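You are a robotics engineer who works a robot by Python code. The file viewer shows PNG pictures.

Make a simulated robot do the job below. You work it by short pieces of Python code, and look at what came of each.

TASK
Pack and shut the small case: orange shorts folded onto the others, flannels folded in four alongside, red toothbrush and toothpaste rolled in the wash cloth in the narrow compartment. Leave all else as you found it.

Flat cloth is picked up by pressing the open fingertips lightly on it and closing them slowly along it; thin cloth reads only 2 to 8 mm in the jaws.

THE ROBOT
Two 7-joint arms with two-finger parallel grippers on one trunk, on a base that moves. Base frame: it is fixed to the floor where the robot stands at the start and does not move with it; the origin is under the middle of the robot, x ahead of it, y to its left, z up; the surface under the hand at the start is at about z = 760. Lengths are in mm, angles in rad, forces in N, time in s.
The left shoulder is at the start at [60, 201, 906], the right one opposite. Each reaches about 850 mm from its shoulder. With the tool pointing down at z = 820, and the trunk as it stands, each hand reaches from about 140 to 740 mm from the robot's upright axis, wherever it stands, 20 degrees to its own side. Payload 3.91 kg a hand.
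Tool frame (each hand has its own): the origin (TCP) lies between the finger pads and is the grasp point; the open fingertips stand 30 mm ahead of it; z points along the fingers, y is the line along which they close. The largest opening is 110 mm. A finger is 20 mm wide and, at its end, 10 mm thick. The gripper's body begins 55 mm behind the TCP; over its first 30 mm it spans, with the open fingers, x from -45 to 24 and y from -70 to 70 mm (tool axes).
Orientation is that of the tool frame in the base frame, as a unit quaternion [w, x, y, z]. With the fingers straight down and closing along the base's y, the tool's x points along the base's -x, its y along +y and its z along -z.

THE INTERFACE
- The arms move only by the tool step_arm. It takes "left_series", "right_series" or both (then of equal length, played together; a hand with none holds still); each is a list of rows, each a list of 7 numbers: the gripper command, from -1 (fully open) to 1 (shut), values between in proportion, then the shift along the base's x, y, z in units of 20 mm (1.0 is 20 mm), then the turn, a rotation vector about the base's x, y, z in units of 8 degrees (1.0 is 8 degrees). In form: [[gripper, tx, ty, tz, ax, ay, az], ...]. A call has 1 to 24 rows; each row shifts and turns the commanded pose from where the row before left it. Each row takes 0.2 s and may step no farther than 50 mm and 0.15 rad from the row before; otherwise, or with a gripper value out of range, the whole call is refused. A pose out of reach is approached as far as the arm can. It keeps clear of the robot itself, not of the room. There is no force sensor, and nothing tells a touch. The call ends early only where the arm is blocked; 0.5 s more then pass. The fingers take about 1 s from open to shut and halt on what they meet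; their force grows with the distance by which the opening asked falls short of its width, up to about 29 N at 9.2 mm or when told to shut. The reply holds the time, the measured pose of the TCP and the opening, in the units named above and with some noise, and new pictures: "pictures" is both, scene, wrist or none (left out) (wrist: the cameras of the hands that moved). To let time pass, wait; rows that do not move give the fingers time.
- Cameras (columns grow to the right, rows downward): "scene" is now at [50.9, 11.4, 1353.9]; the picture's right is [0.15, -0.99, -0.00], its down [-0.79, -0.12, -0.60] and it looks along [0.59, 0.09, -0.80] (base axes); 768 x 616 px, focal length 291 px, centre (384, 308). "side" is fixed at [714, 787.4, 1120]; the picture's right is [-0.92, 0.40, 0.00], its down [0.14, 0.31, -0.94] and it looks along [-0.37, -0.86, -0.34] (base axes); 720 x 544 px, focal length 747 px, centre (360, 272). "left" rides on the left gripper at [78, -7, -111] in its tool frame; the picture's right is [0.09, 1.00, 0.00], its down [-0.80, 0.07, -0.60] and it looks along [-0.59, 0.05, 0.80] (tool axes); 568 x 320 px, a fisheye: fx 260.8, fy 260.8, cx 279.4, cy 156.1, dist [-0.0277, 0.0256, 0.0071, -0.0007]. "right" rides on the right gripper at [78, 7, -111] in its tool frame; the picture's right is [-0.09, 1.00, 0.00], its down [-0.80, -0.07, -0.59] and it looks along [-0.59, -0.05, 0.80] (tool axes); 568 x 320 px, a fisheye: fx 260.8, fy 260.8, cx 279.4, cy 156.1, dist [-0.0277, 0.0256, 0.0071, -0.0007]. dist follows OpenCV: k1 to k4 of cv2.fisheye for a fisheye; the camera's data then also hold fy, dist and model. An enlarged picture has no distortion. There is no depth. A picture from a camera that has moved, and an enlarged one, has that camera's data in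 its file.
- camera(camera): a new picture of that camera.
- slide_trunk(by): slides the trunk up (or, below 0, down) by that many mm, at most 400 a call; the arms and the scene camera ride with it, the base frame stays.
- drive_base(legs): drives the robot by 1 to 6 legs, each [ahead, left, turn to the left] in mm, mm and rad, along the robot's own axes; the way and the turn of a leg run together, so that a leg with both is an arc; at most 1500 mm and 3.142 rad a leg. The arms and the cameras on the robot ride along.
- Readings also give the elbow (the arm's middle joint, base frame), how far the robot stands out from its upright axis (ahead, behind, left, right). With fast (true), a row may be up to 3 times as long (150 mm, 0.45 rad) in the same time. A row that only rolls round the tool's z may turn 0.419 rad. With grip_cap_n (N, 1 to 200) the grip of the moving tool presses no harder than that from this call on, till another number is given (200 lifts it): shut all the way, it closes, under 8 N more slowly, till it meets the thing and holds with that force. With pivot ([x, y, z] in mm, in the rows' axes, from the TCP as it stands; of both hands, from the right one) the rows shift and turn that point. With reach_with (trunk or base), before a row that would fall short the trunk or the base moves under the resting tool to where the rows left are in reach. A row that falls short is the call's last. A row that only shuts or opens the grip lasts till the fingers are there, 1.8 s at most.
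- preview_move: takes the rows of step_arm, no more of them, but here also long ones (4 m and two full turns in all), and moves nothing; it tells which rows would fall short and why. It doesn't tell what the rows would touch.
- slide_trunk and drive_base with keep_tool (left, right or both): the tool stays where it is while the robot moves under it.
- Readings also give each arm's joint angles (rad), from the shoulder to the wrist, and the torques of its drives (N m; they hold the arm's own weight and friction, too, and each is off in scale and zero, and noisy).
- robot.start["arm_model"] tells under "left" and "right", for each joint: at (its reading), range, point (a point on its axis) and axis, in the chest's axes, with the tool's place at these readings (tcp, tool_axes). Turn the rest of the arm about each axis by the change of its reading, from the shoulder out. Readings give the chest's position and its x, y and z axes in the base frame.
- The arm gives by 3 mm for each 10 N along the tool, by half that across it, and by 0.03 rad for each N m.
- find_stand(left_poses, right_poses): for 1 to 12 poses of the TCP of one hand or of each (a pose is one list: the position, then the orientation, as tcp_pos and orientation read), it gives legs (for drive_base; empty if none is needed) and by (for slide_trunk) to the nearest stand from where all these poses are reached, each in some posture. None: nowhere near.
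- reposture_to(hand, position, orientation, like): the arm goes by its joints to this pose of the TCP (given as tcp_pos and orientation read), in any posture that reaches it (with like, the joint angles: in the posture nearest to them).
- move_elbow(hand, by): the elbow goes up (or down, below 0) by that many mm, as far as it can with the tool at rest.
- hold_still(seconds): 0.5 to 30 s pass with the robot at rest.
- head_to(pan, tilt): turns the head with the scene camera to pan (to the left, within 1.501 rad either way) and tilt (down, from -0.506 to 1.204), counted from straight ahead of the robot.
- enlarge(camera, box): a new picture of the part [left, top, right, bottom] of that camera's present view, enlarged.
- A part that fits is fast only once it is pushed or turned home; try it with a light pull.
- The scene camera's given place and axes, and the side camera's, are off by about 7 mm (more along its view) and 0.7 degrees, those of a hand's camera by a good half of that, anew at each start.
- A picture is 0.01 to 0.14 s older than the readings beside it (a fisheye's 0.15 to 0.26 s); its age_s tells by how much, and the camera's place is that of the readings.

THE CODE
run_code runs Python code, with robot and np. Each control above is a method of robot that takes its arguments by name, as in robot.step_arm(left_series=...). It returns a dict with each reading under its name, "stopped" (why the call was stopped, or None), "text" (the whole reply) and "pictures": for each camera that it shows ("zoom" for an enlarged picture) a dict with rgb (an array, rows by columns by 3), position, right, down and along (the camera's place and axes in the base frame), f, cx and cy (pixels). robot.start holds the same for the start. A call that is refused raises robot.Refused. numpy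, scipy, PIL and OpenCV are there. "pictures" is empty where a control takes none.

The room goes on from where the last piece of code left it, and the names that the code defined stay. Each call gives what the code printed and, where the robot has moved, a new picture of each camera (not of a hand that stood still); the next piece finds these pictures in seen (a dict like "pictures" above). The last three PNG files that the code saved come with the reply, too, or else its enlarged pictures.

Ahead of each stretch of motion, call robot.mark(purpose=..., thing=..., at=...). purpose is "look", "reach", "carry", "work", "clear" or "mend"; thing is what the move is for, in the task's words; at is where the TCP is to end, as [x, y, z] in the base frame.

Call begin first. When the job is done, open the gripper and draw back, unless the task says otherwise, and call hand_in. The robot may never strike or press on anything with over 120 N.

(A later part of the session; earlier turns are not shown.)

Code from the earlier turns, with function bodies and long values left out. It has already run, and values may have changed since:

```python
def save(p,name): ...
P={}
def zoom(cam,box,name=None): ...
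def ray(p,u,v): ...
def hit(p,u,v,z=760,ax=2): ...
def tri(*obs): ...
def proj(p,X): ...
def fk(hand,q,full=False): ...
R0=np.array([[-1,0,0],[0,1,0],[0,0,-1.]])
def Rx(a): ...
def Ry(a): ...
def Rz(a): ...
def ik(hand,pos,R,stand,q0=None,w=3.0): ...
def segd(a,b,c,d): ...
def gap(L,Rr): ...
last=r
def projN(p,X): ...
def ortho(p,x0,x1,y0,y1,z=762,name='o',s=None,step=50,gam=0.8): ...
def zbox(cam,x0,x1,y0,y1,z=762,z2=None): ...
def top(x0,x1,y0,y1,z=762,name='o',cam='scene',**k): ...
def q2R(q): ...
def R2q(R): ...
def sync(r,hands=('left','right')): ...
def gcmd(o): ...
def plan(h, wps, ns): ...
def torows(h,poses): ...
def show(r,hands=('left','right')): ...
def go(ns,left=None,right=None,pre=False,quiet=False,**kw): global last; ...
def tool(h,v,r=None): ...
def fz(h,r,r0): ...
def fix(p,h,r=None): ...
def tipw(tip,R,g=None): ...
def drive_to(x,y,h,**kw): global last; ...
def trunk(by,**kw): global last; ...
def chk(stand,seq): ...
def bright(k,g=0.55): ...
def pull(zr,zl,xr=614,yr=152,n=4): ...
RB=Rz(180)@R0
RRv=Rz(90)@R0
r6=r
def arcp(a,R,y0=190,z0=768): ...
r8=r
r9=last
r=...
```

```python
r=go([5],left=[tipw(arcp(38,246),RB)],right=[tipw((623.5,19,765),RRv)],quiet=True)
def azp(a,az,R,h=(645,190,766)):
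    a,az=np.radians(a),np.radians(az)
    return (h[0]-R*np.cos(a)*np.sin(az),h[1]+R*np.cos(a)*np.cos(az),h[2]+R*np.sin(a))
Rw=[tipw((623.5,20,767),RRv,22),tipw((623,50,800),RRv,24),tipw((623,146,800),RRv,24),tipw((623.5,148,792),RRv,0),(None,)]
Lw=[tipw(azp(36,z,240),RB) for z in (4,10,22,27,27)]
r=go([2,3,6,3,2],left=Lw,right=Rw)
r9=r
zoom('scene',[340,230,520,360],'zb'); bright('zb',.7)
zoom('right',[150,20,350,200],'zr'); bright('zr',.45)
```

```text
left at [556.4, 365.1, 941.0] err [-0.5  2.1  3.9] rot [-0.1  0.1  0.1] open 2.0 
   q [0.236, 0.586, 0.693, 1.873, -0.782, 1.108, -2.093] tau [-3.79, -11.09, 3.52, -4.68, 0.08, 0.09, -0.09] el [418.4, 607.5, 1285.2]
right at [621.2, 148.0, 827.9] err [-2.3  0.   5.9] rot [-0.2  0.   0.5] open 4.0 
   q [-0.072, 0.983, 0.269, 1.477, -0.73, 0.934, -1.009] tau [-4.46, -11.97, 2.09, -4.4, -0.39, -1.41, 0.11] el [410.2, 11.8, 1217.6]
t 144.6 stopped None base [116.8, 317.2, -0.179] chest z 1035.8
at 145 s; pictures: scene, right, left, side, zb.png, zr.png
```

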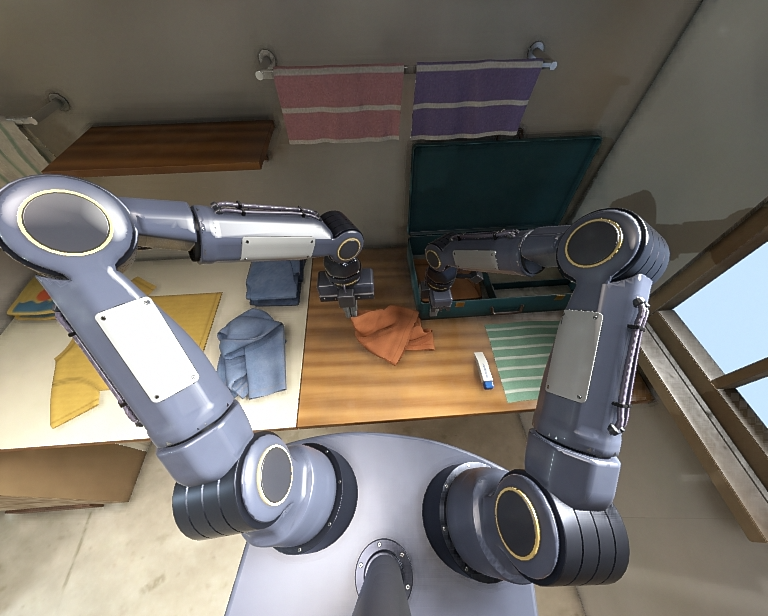

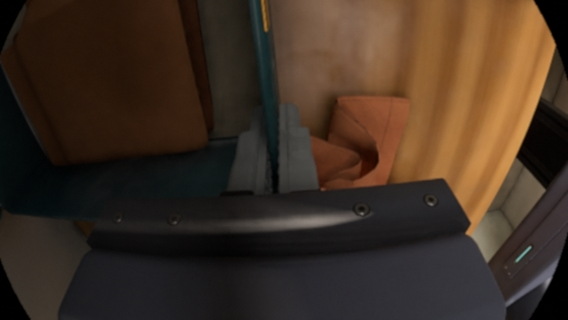

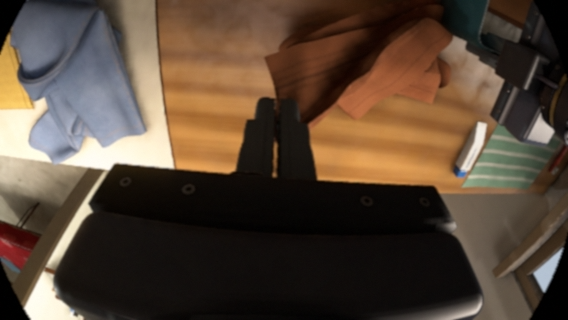

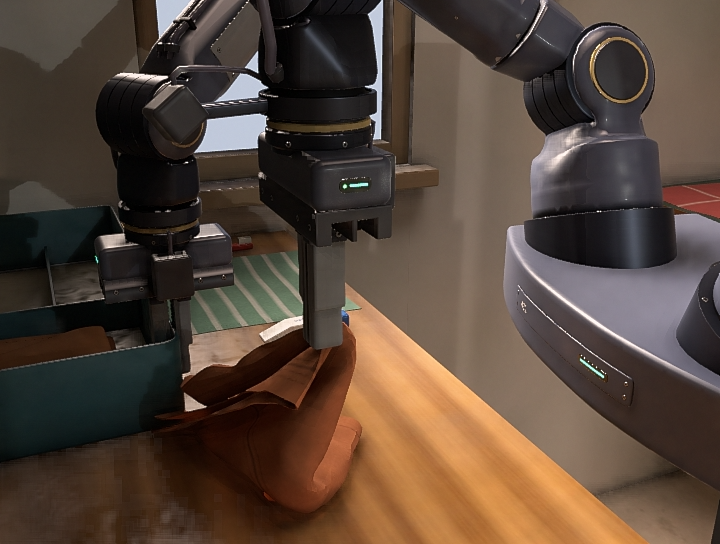

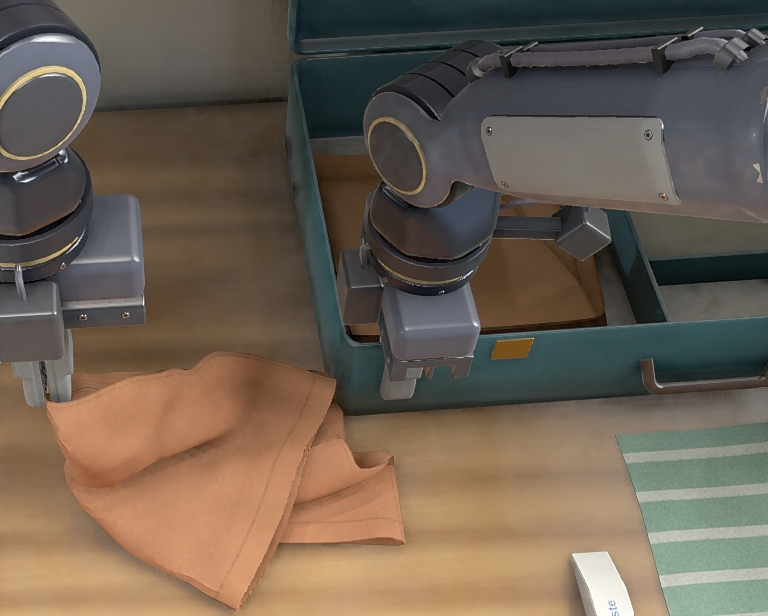

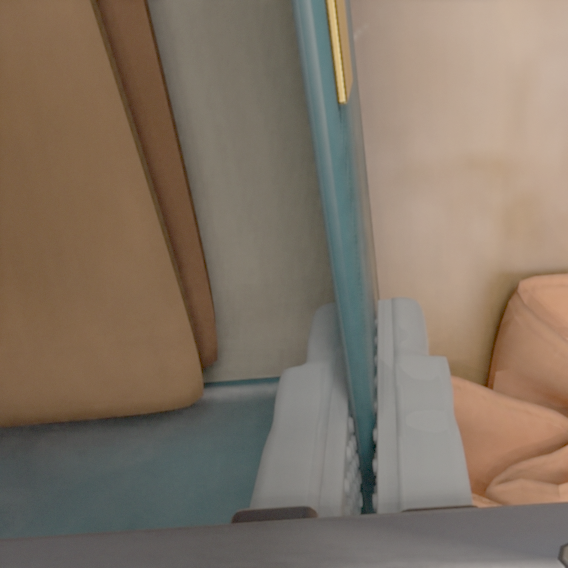

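```python
for R_ in (258,268,277,285):
    r=go([3],left=[tipw(azp(36,27,R_),RB)],quiet=True)
    fl,fr=fz('left',r,r9),fz('right',r,r9); print(R_,r['left_tcp_pos'],r['left_opening'],r['right_tcp_pos'],fl,fr)
    if np.linalg.norm(fl)>36: break
zoom('side',[110,360,230,470],'za'); bright('za',.45)
zoom('left',[380,0,500,90],'zl'); bright('zl',.45)
```

```text
258 [550.0, 375.1, 949.4] 2.0 [621.3, 148.0, 827.9] [-4.6  5.9  4.7] [ 0.2 -0.6  0.1]
268 [548.9, 381.9, 953.8] 2.0 [623.1, 151.1, 826.5] [-9.1 11.9  8.1] [-1.9 -6.9  1.1]
277 [545.9, 387.0, 958.3] 2.0 [622.4, 154.3, 826.5] [-11.9  16.1  10.7] [  2.7 -13.6   0.3]
285 [541.9, 391.7, 962.5] 2.0 [621.6, 156.9, 829.8] [-16.2  21.7  15.4] [  5.3 -17.8  -3.6]
at 149 s; pictures: scene, right, left, side, za.png, zl.png
```

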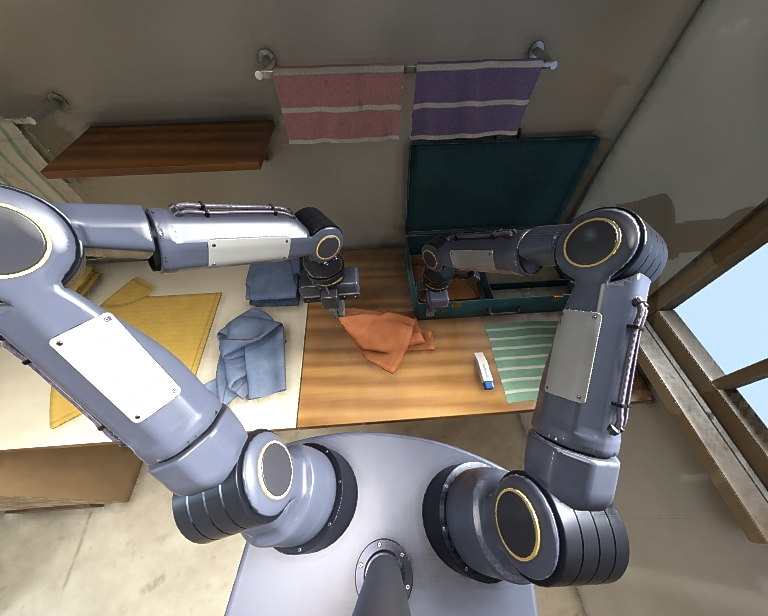

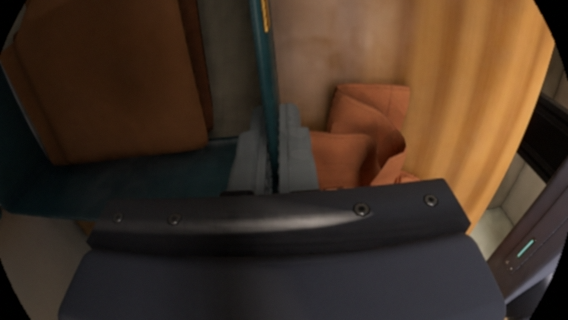

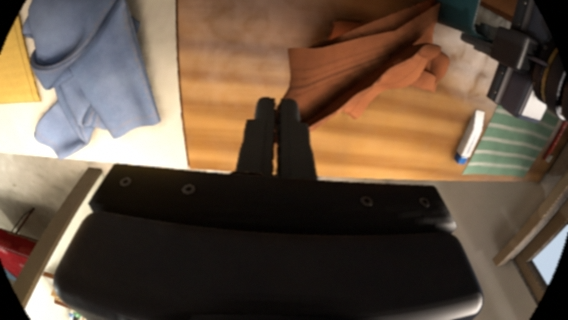

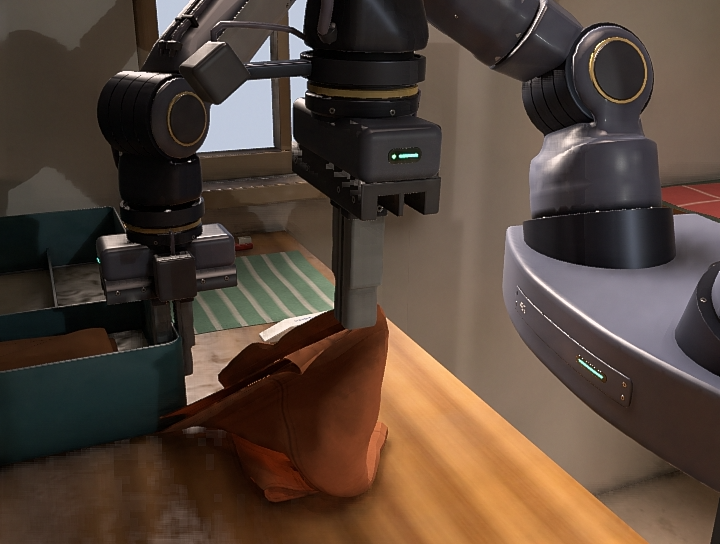

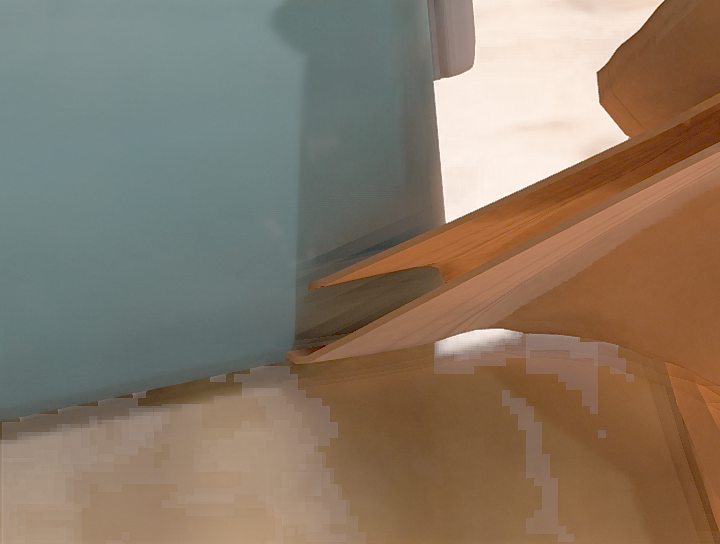

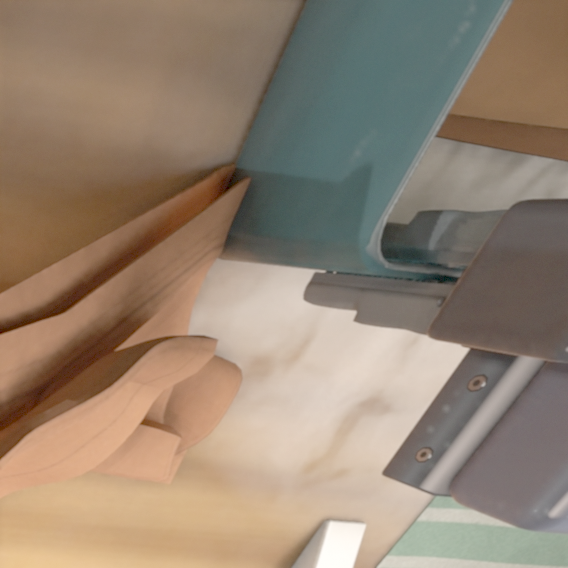

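```python
for a,R_,yr,zr in ((45,287,144,789),(55,290,145,786),(63,293,146,783)):
    r=go([3],left=[tipw(azp(a,32,R_),RB)],right=[tipw((623.5,yr,zr),RRv)],quiet=True)
    fl,fr=fz('left',r,r9),fz('right',r,r9); print(a,r['left_tcp_pos'],r['left_opening'],r['right_tcp_pos'],fl,fr)
    if np.linalg.norm(fl)>45 or np.linalg.norm(fl)<15: break
zoom('side',[110,360,230,470],'za'); bright('za',.45)
p=seen.get('left'); uv=proj(fix(robot.camera(camera='left')['pictures']['left'],'left'),(645,195,775)); print(uv)
zoom('left',[max(0,int(uv[0]-50)),max(0,int(uv[1]-40)),int(uv[0]+50),max(60,int(uv[1]+40))],'zl'); bright('zl',.45)
```

```text
45 [539.6, 359.4, 993.7] 2.0 [620.3, 155.9, 829.8] [-15.4  18.7  20.3] [ 11.3 -21.5 -11.3]
55 [558.7, 331.4, 1027.0] 2.0 [621.6, 156.0, 829.1] [-14.9  17.2  29.4] [  9.2 -19.  -17.1]
63 [575.1, 304.2, 1057.3] 2.0 [624.1, 150.9, 823.5] [-0.   0.9  3.7] [ -0.4  -9.4 -10.2]
[358.5   2.4]
at 153 s; pictures: scene, right, left, side, za.png, zl.png
```

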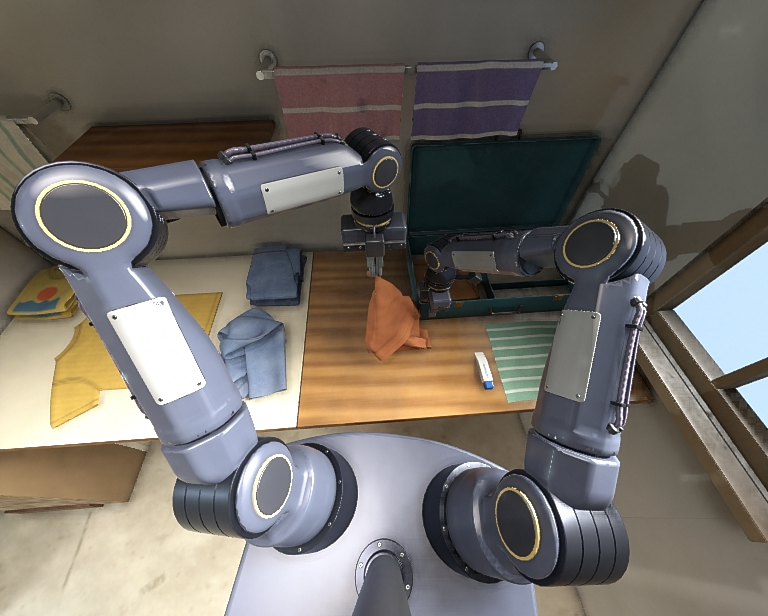

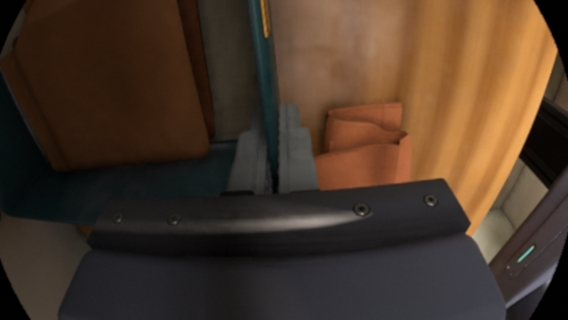

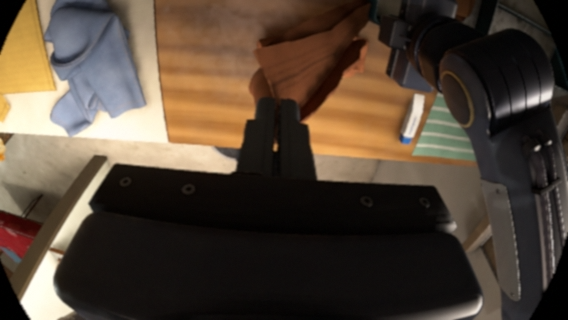

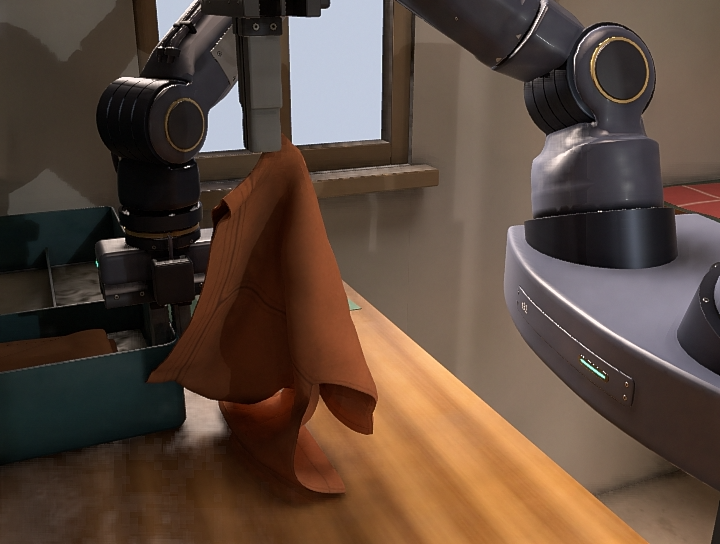

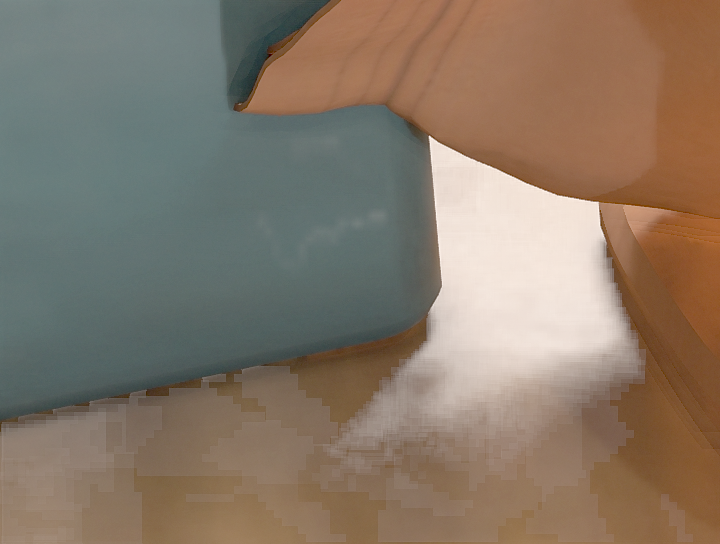

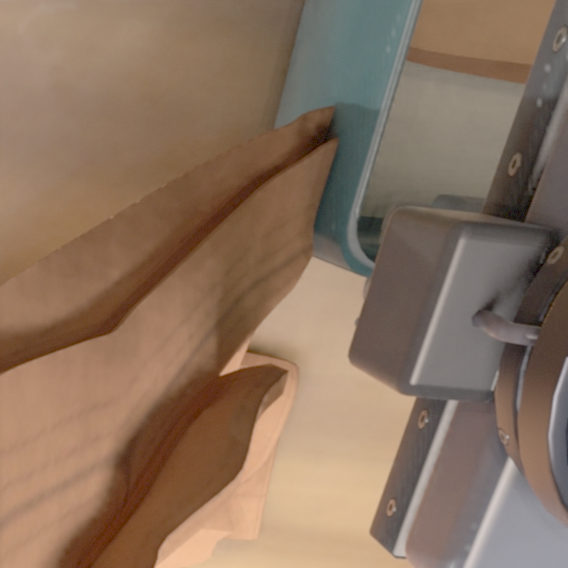

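```python
r=go([5],left=[tipw((580,316,1060),RB)],right=[tipw((623.5,149,792),RRv)],quiet=True)
print(fz('left',r,r9),fz('right',r,r9))
r=go([4],left=[tipw((580,330,1085),RB)])
print(fz('left',r,r9),fz('right',r,r9))
zoom('side',[60,200,400,500],'za'); bright('za',.55)
```

```text
[1.3 0.9 3.1] [-4.2 -6.7  8.6]
left at [579.2, 333.5, 1117.8] err [-0.8  3.5  2.8] rot [0.  0.3 0. ] open 2.0 
   q [0.054, 0.506, 0.785, 1.41, -0.613, 1.614, -2.204] tau [-3.64, -11.84, 3.38, -5.66, 0.07, -0.06, -0.07] el [393.2, 581.8, 1311.9]
t 156.9 stopped None base [116.9, 317.2, -0.179] chest z 1035.2
[1.5 0.6 2. ] [-5.  -7.1  9.5]
at 157 s; pictures: scene, left, side, za.png
```

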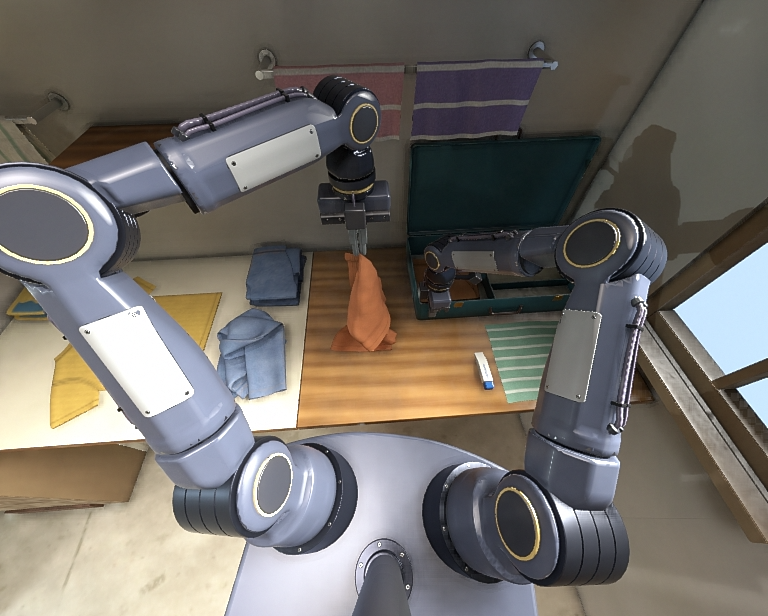

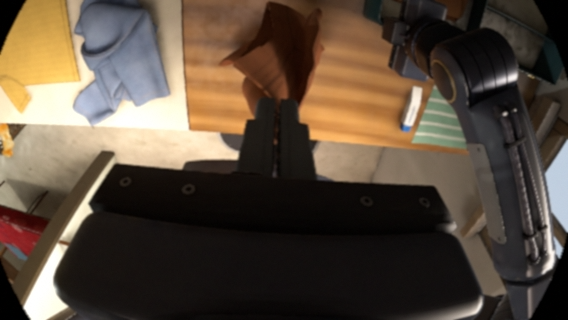

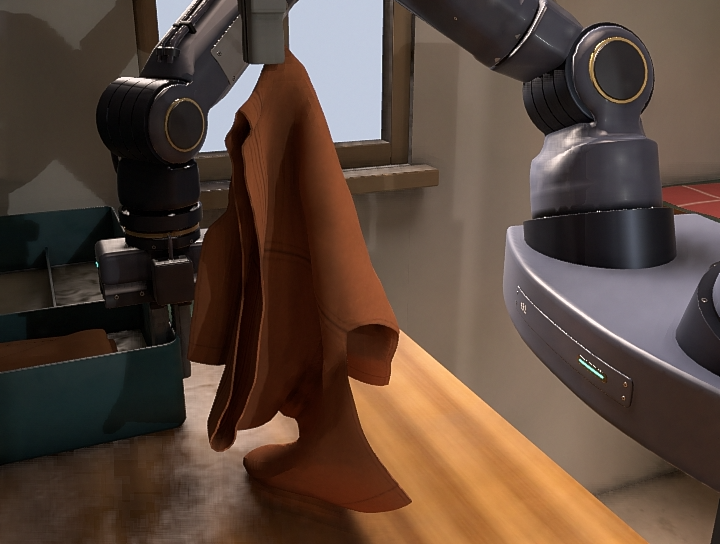

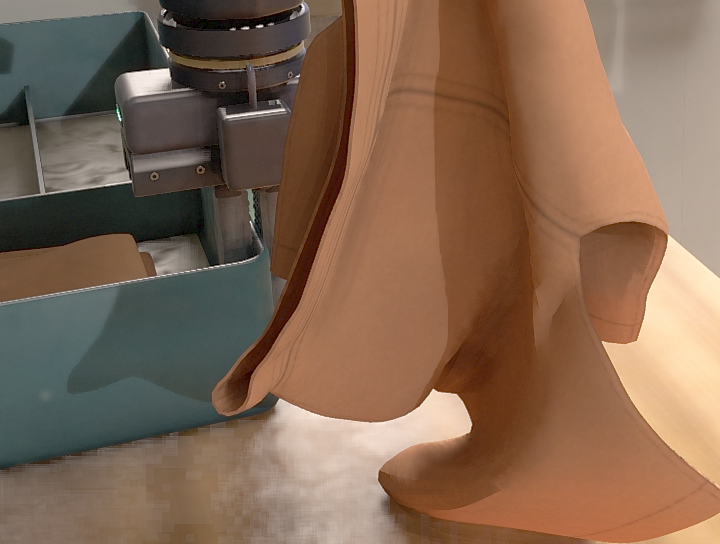

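```python
top(590,930,-360,230,790,'o3')
zoom('side',[170,340,290,470],'za'); bright('za',.55)
zoom('left',[210,0,340,100],'zl'); bright('zl',.55)
p=P['o2']; print('orig FL',hit(p,*proj(p,(667,155,790)),842),'orig hinge L',hit('z8',391,552,842))
```

```text
o3 px->mm: x=930-row/1.695, y=230-col/1.695
orig FL [629.6 167.  842. ] orig hinge L [918.9 168.4 842. ]
at 162 s; pictures: o3.png, za.png, zl.png
```

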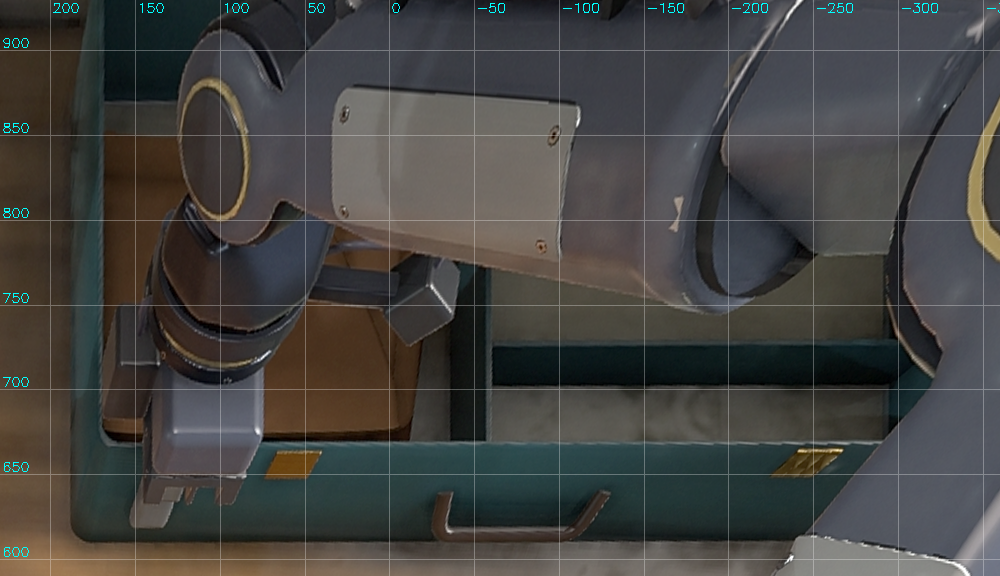

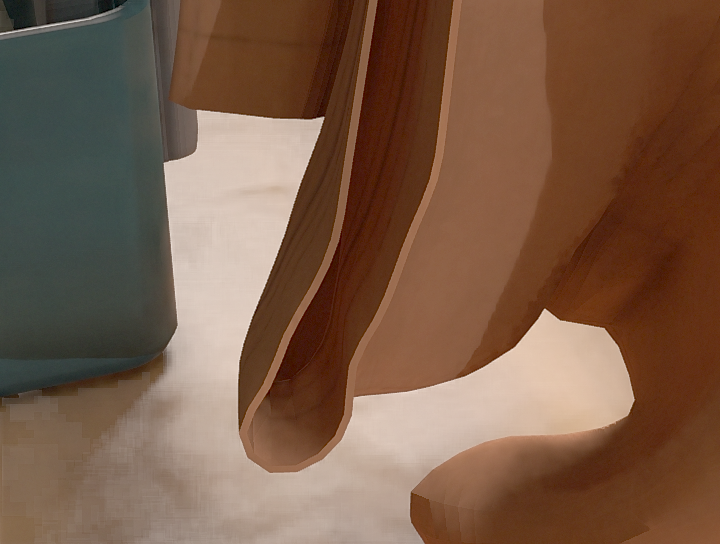

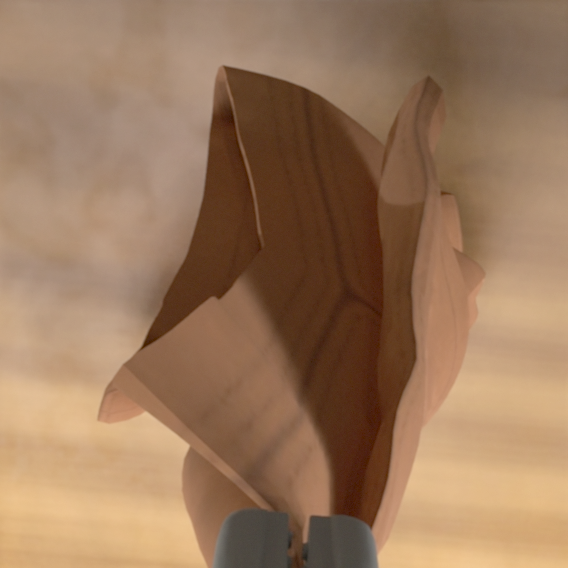

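```python
pl=fix(P['zl'],'left')
print('corner',tri((pl,222,68),('za',285,470)))
print('front edge kink',tri((pl,261,245),('side0',243,205)))
print('left hem outer',tri((pl,430,77),('za',172,101)))
for z in (860,870,880): print(z,hit(pl,222,68,z),hit(pl,305,88,z),hit(pl,378,140,z))
zoom('scene',[320,235,420,365],'zb'); bright('zb',.7)
zoom('side',[150,40,450,530],'za'); bright('za',.55)
```

```text
corner (array([635.8, 367.1, 843.3]), [1.5, 1.5])
front edge kink (array([ 606.9,  347.7, 1000.2]), [3.9, 3.9])
left hem outer (array([639.4, 302.2, 877.2]), [0.2, 0.2])
860 [635.1 366.2 860. ] [632.2 339.6 860. ] [620.2 314.4 860. ]
870 [635.6 365.5 870. ] [632.7 339.6 870. ] [621.  315.1 870. ]
880 [636.  364.8 880. ] [633.3 339.6 880. ] [621.9 315.9 880. ]
at 162 s; pictures: zb.png, za.png
```

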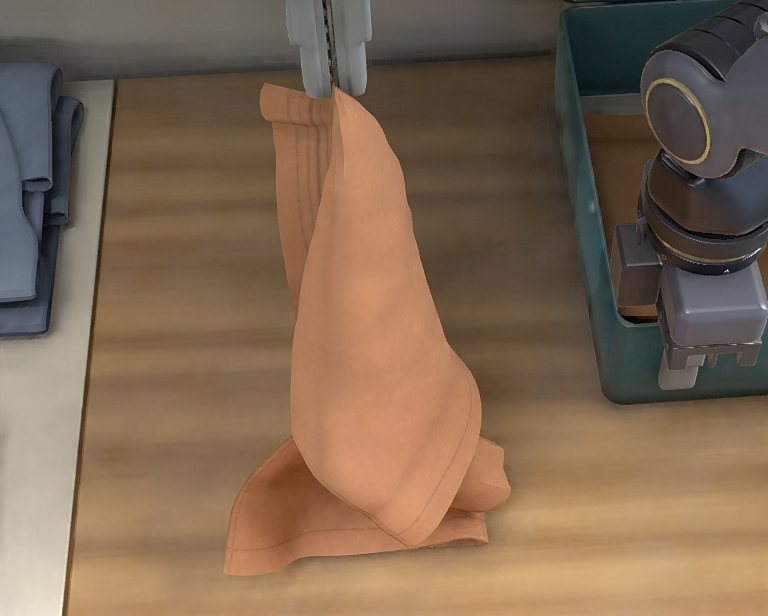

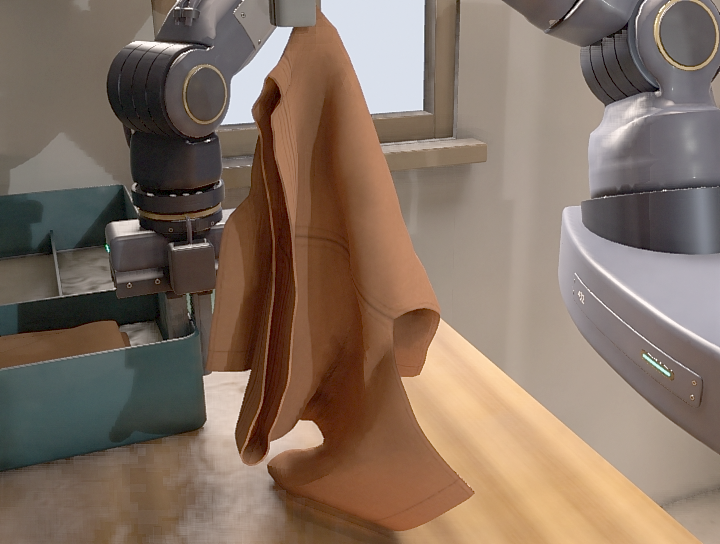

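```python
robot.mark(purpose='mend',thing='orange shorts',at=[412,395,815])
Lw=[tipw((583,352,1062),RB),tipw((584,378,1003),RB),tipw((500,388,895),RB),tipw((414,395,786),RB)]
Rw=[tipw((623.5,150,794),RRv,26),tipw((623.5,152,862),RRv,30),tipw((625,175,900),RRv,36),tipw((630,225,900),RRv,40)]
go([3,4,6,7],left=Lw,right=Rw,pre=True)
r=go([3,4,6,7],left=Lw,right=Rw)
top(380,720,200,520,768,'o1',s=2.4)
zoom('side',[150,300,650,544],'za'); bright('za',.65)
```

```text
left max step 26.3 mm 0.000 rad
right max step 22.4 mm 0.000 rad
every row is in reach
left at [413.8, 397.3, 818.9] err [-0.2  2.3  2.9] rot [-0.1  0.2  0. ] open 2.0 
   q [0.106, 0.667, 0.431, 2.436, -1.306, 0.625, -1.431] tau [-2.97, -9.15, 1.84, -1.27, 0.0, -0.06, -0.06] el [440.6, 578.3, 1275.6]
right at [629.4, 221.8, 930.3] err [-0.6 -3.2  0.3] rot [-0.2  0.1  0.3] open 40.3 
   q [-0.241, 0.911, 0.358, 1.346, -0.646, 1.187, -0.934] tau [-5.38, -15.78, 3.47, -4.11, 0.04, 0.04, -0.07] el [395.7, 49.3, 1251.9]
t 167.7 stopped None base [116.9, 317.2, -0.179] chest z 1035.2
o1 px->mm: x=720-row/2.400, y=520-col/2.400
at 168 s; pictures: scene, right, left, side, o1.png, za.png
```

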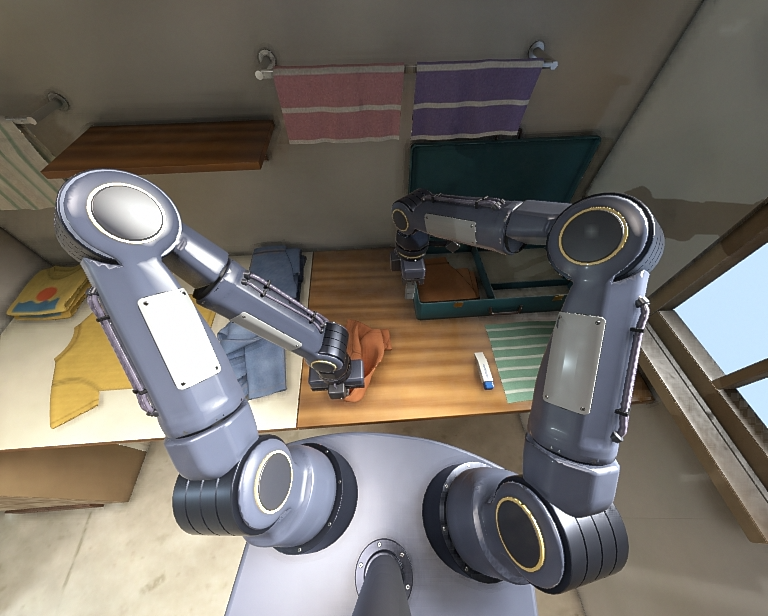

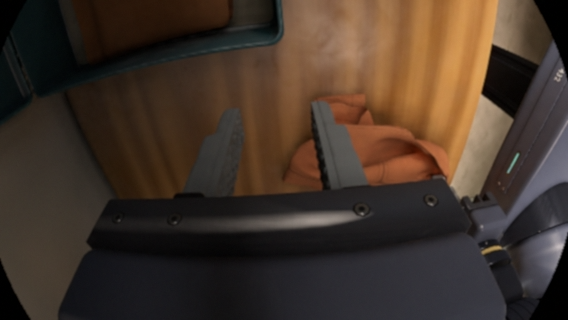

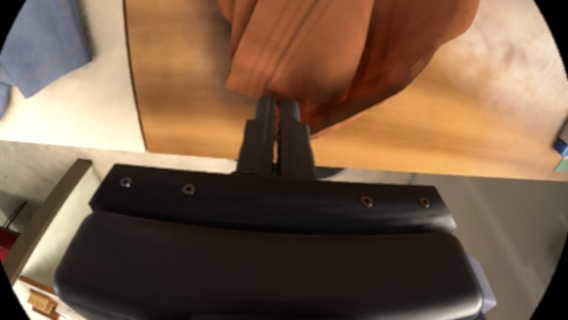

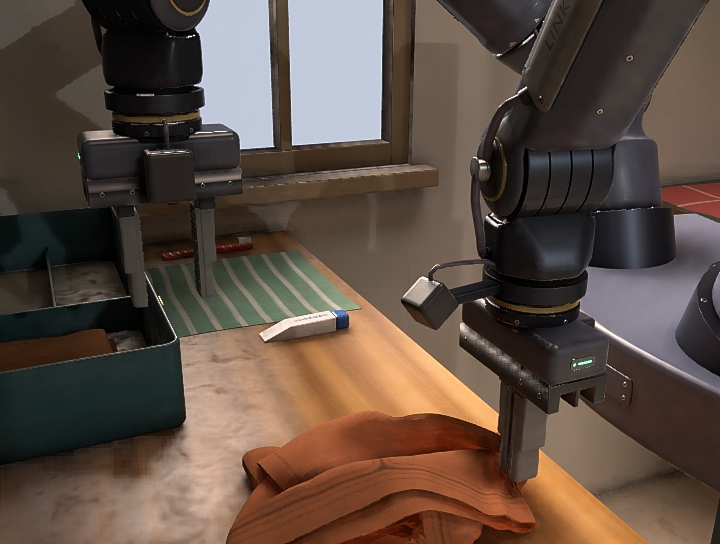

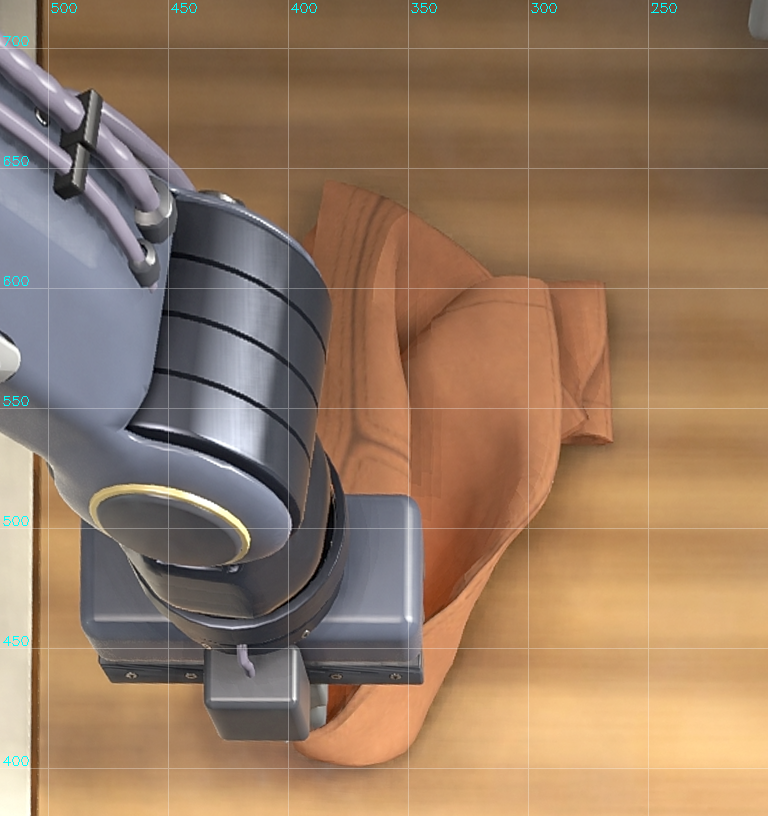

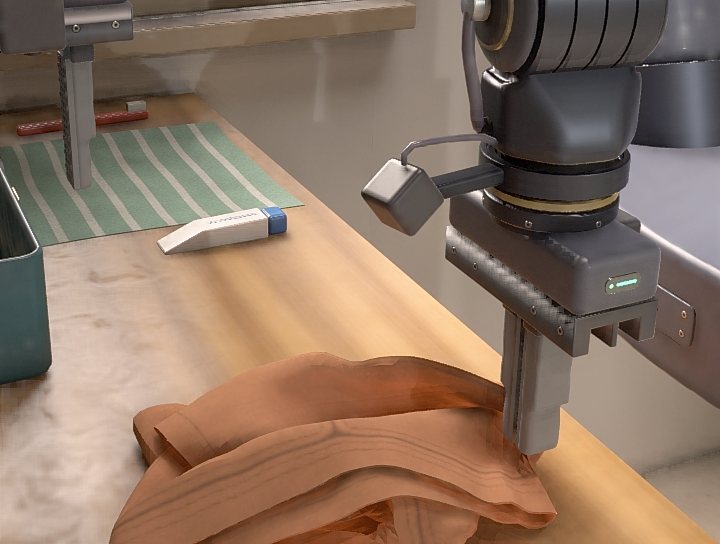

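```python
RG=Rz(80)@R0
robot.mark(purpose='reach',thing='orange shorts',at=[622,373,791])
Rw=[tipw((626,340,860),RG,34),tipw((622,373,800),RG,32)]
go([5,4],right=Rw,pre=True)
r=go([5,4],right=Rw); r0=r
zoom('right',[170,20,390,190],'zr'); bright('zr',.7)
pr=fix(P['zr'],'right'); ortho(pr,570,680,320,430,766,'o1',s=6,step=10)
```

```text
right max step 30.5 mm 0.035 rad
every row is in reach
right at [620.2, 371.3, 830.3] err [-1.8 -1.7  0.3] rot [-0.2  0.   0. ] open 32.0 
   q [-0.503, 1.257, 0.279, 1.155, -0.637, 1.066, -0.55] tau [-5.13, -18.43, 2.85, -3.98, 0.0, 0.01, -0.04] el [435.7, 168.6, 1185.7]
t 170.1 stopped None base [116.9, 317.2, -0.179] chest z 1035.2
o1 px->mm: x=680-row/6.000, y=430-col/6.000
at 170 s; pictures: scene, right, side, zr.png, o1.png
```

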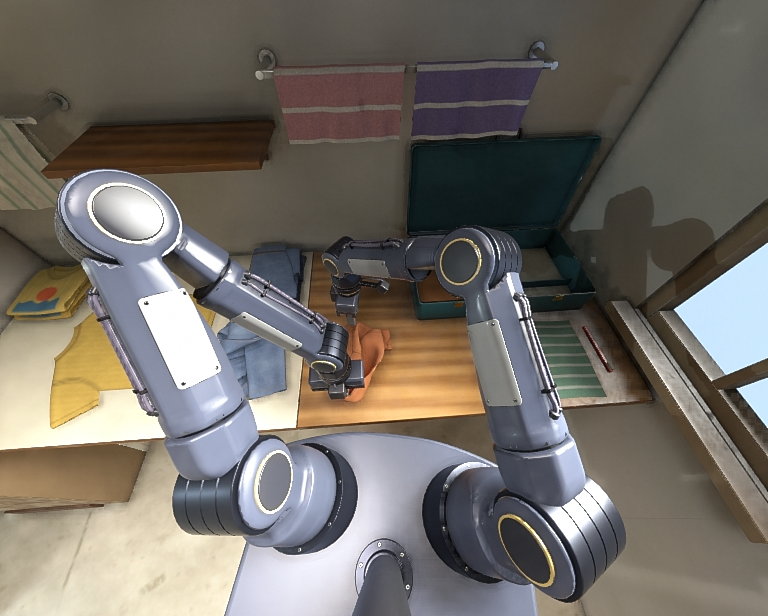

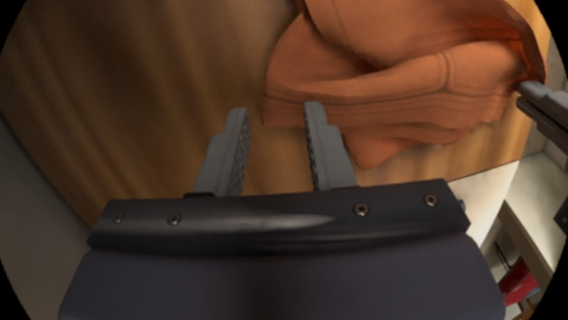

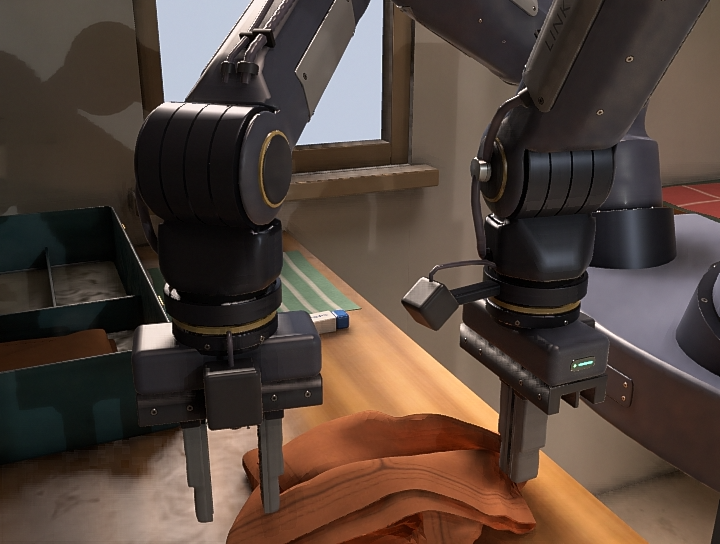

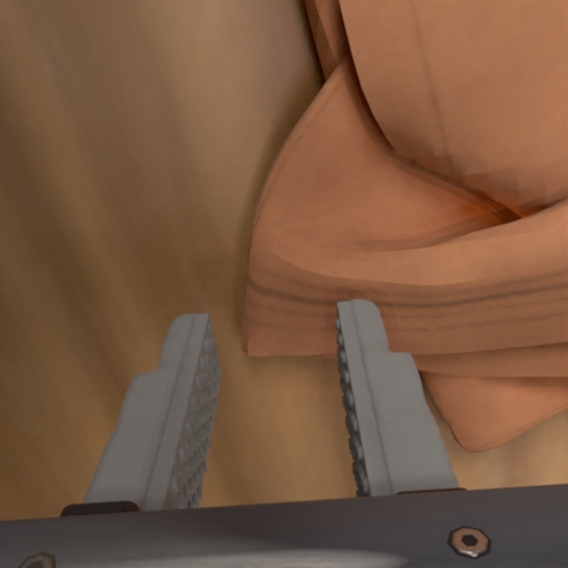

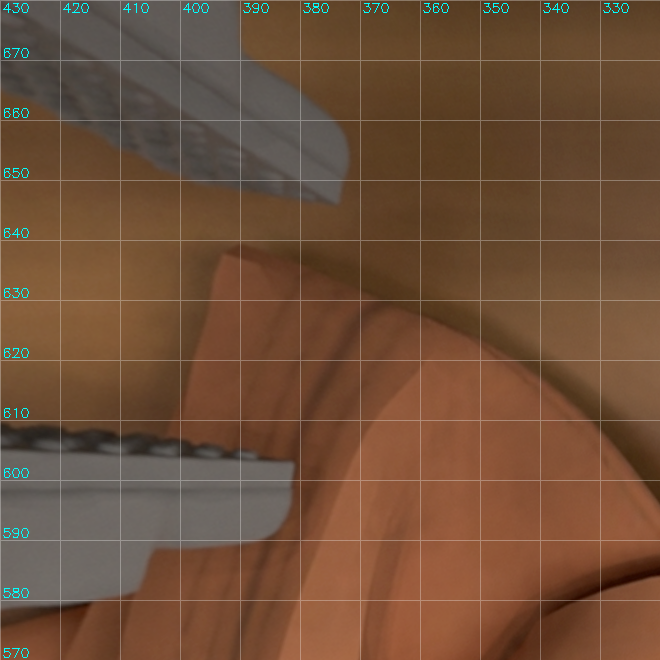

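```python
RG=Rz(73)@R0
r=go([4,1,7,2],right=[tipw((620,385,763),RG,32),tipw((620,385,760.5),RG,32),(None,None,0),(None,)])
print(fz('right',r,r0))
zoom('right',[170,20,390,190],'zr'); bright('zr',.7)
```

```text
right at [618.8, 383.6, 793.5] err [-1.2 -1.4  3. ] rot [0.4 0.3 0.1] open 3.2 
   q [-0.525, 1.339, 0.241, 1.119, -0.621, 1.007, -0.424] tau [-4.81, -15.09, 2.02, -3.31, 0.01, -0.08, -0.07] el [445.5, 182.8, 1167.1]
t 174.6 stopped None base [116.9, 317.2, -0.179] chest z 1035.2
[ 1.   1.6 -6.8]
at 175 s; pictures: scene, right, side, zr.png
```

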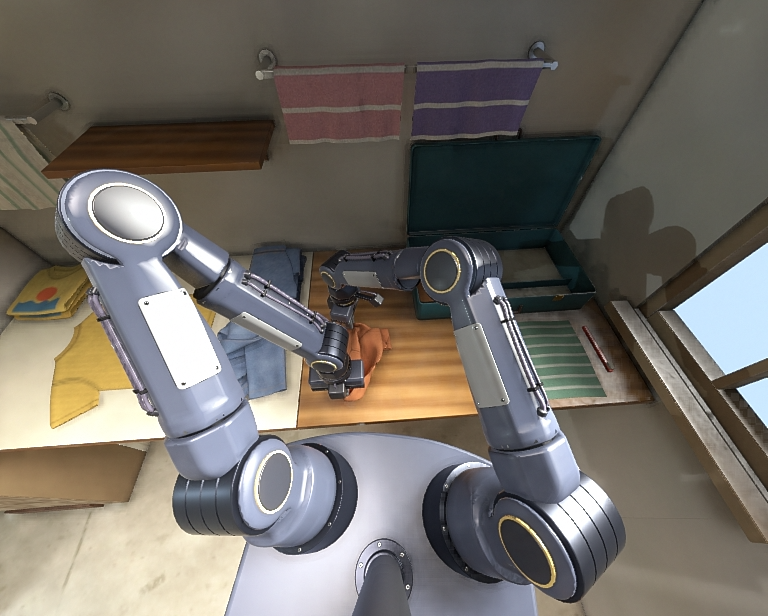

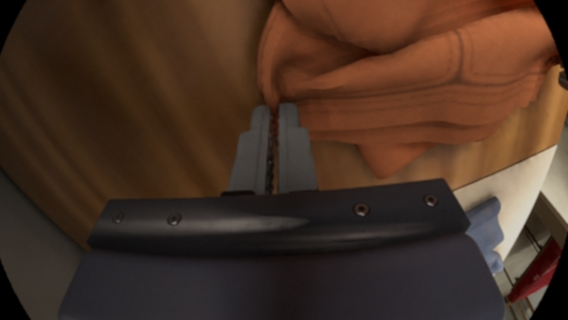

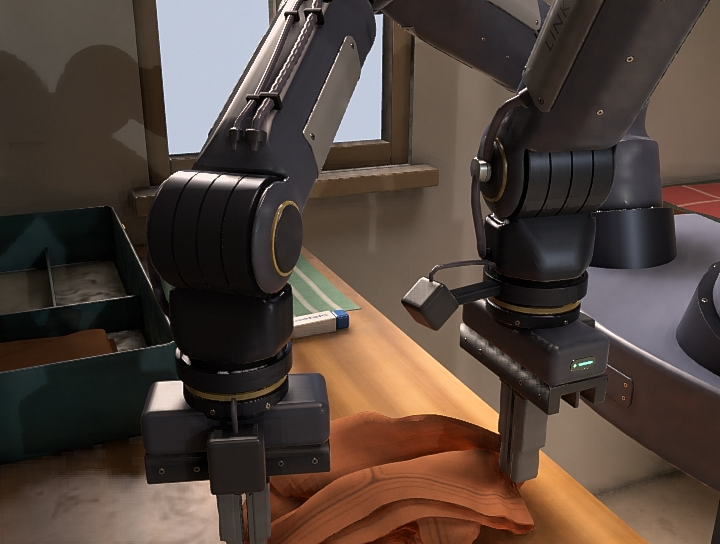

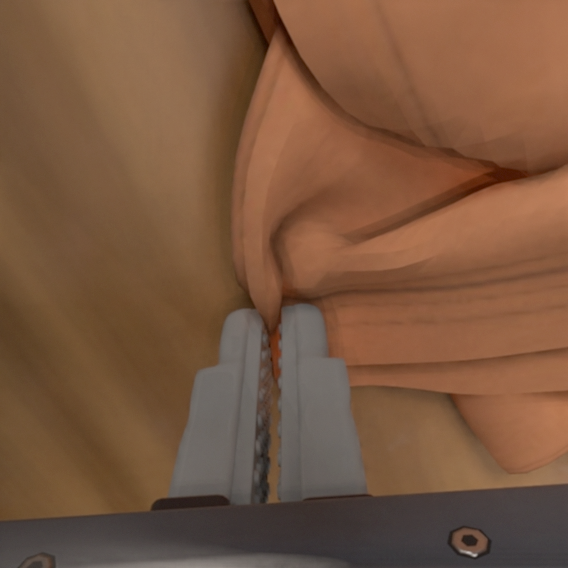

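```python
robot.mark(purpose='mend',thing='orange shorts',at=[440,335,1130])
Lw=[];Rw=[]
N=18
for i in range(1,N+1):
    s=i/N; e=0.5-0.5*np.cos(np.pi*s)
    c=np.array([517,390,0])*(1-e)+np.array([450,335,0])*e
    b=np.radians(-3-87*e); d=(203+8*e)/2*np.array([np.cos(b),np.sin(b),0])
    zl=786+(1100-786)*e; zr=762+(1100-762)*e
    Lw.append(tipw(c-d+[0,0,zl],RB)); Rw.append(tipw(c+d+[0,0,zr],Rz(73*(1-e))@R0))
go([1]*N,left=Lw,right=Rw,pre=True)
r=go([1]*N,left=Lw,right=Rw)
zoom('scene',[290,230,490,430],'zb'); bright('zb',.8)
```

```text
left max step 28.0 mm 0.000 rad
right max step 36.2 mm 0.111 rad
every row is in reach
left at [449.1, 443.4, 1131.4] err [-0.9  2.9  1.4] rot [-0.1  0.3  0. ] open 2.0 
   q [0.421, -0.155, 0.778, 1.866, -0.218, 1.513, -2.592] tau [-0.82, -4.39, 0.53, -6.64, 0.0, -0.05, -0.08] el [183.4, 605.3, 1354.8]
right at [448.9, 226.3, 1131.0] err [-1.1 -3.2  1. ] rot [0.1 0.1 0.2] open 3.1 
   q [-0.648, 0.274, 0.133, 1.632, -0.281, 1.492, 0.656] tau [-2.63, -6.94, 1.85, -5.92, -0.09, -0.02, 0.03] el [201.1, 35.3, 1360.7]
t 178.5 stopped None base [116.9, 317.2, -0.179] chest z 1035.2
at 179 s; pictures: scene, right, left, side, zb.png
```

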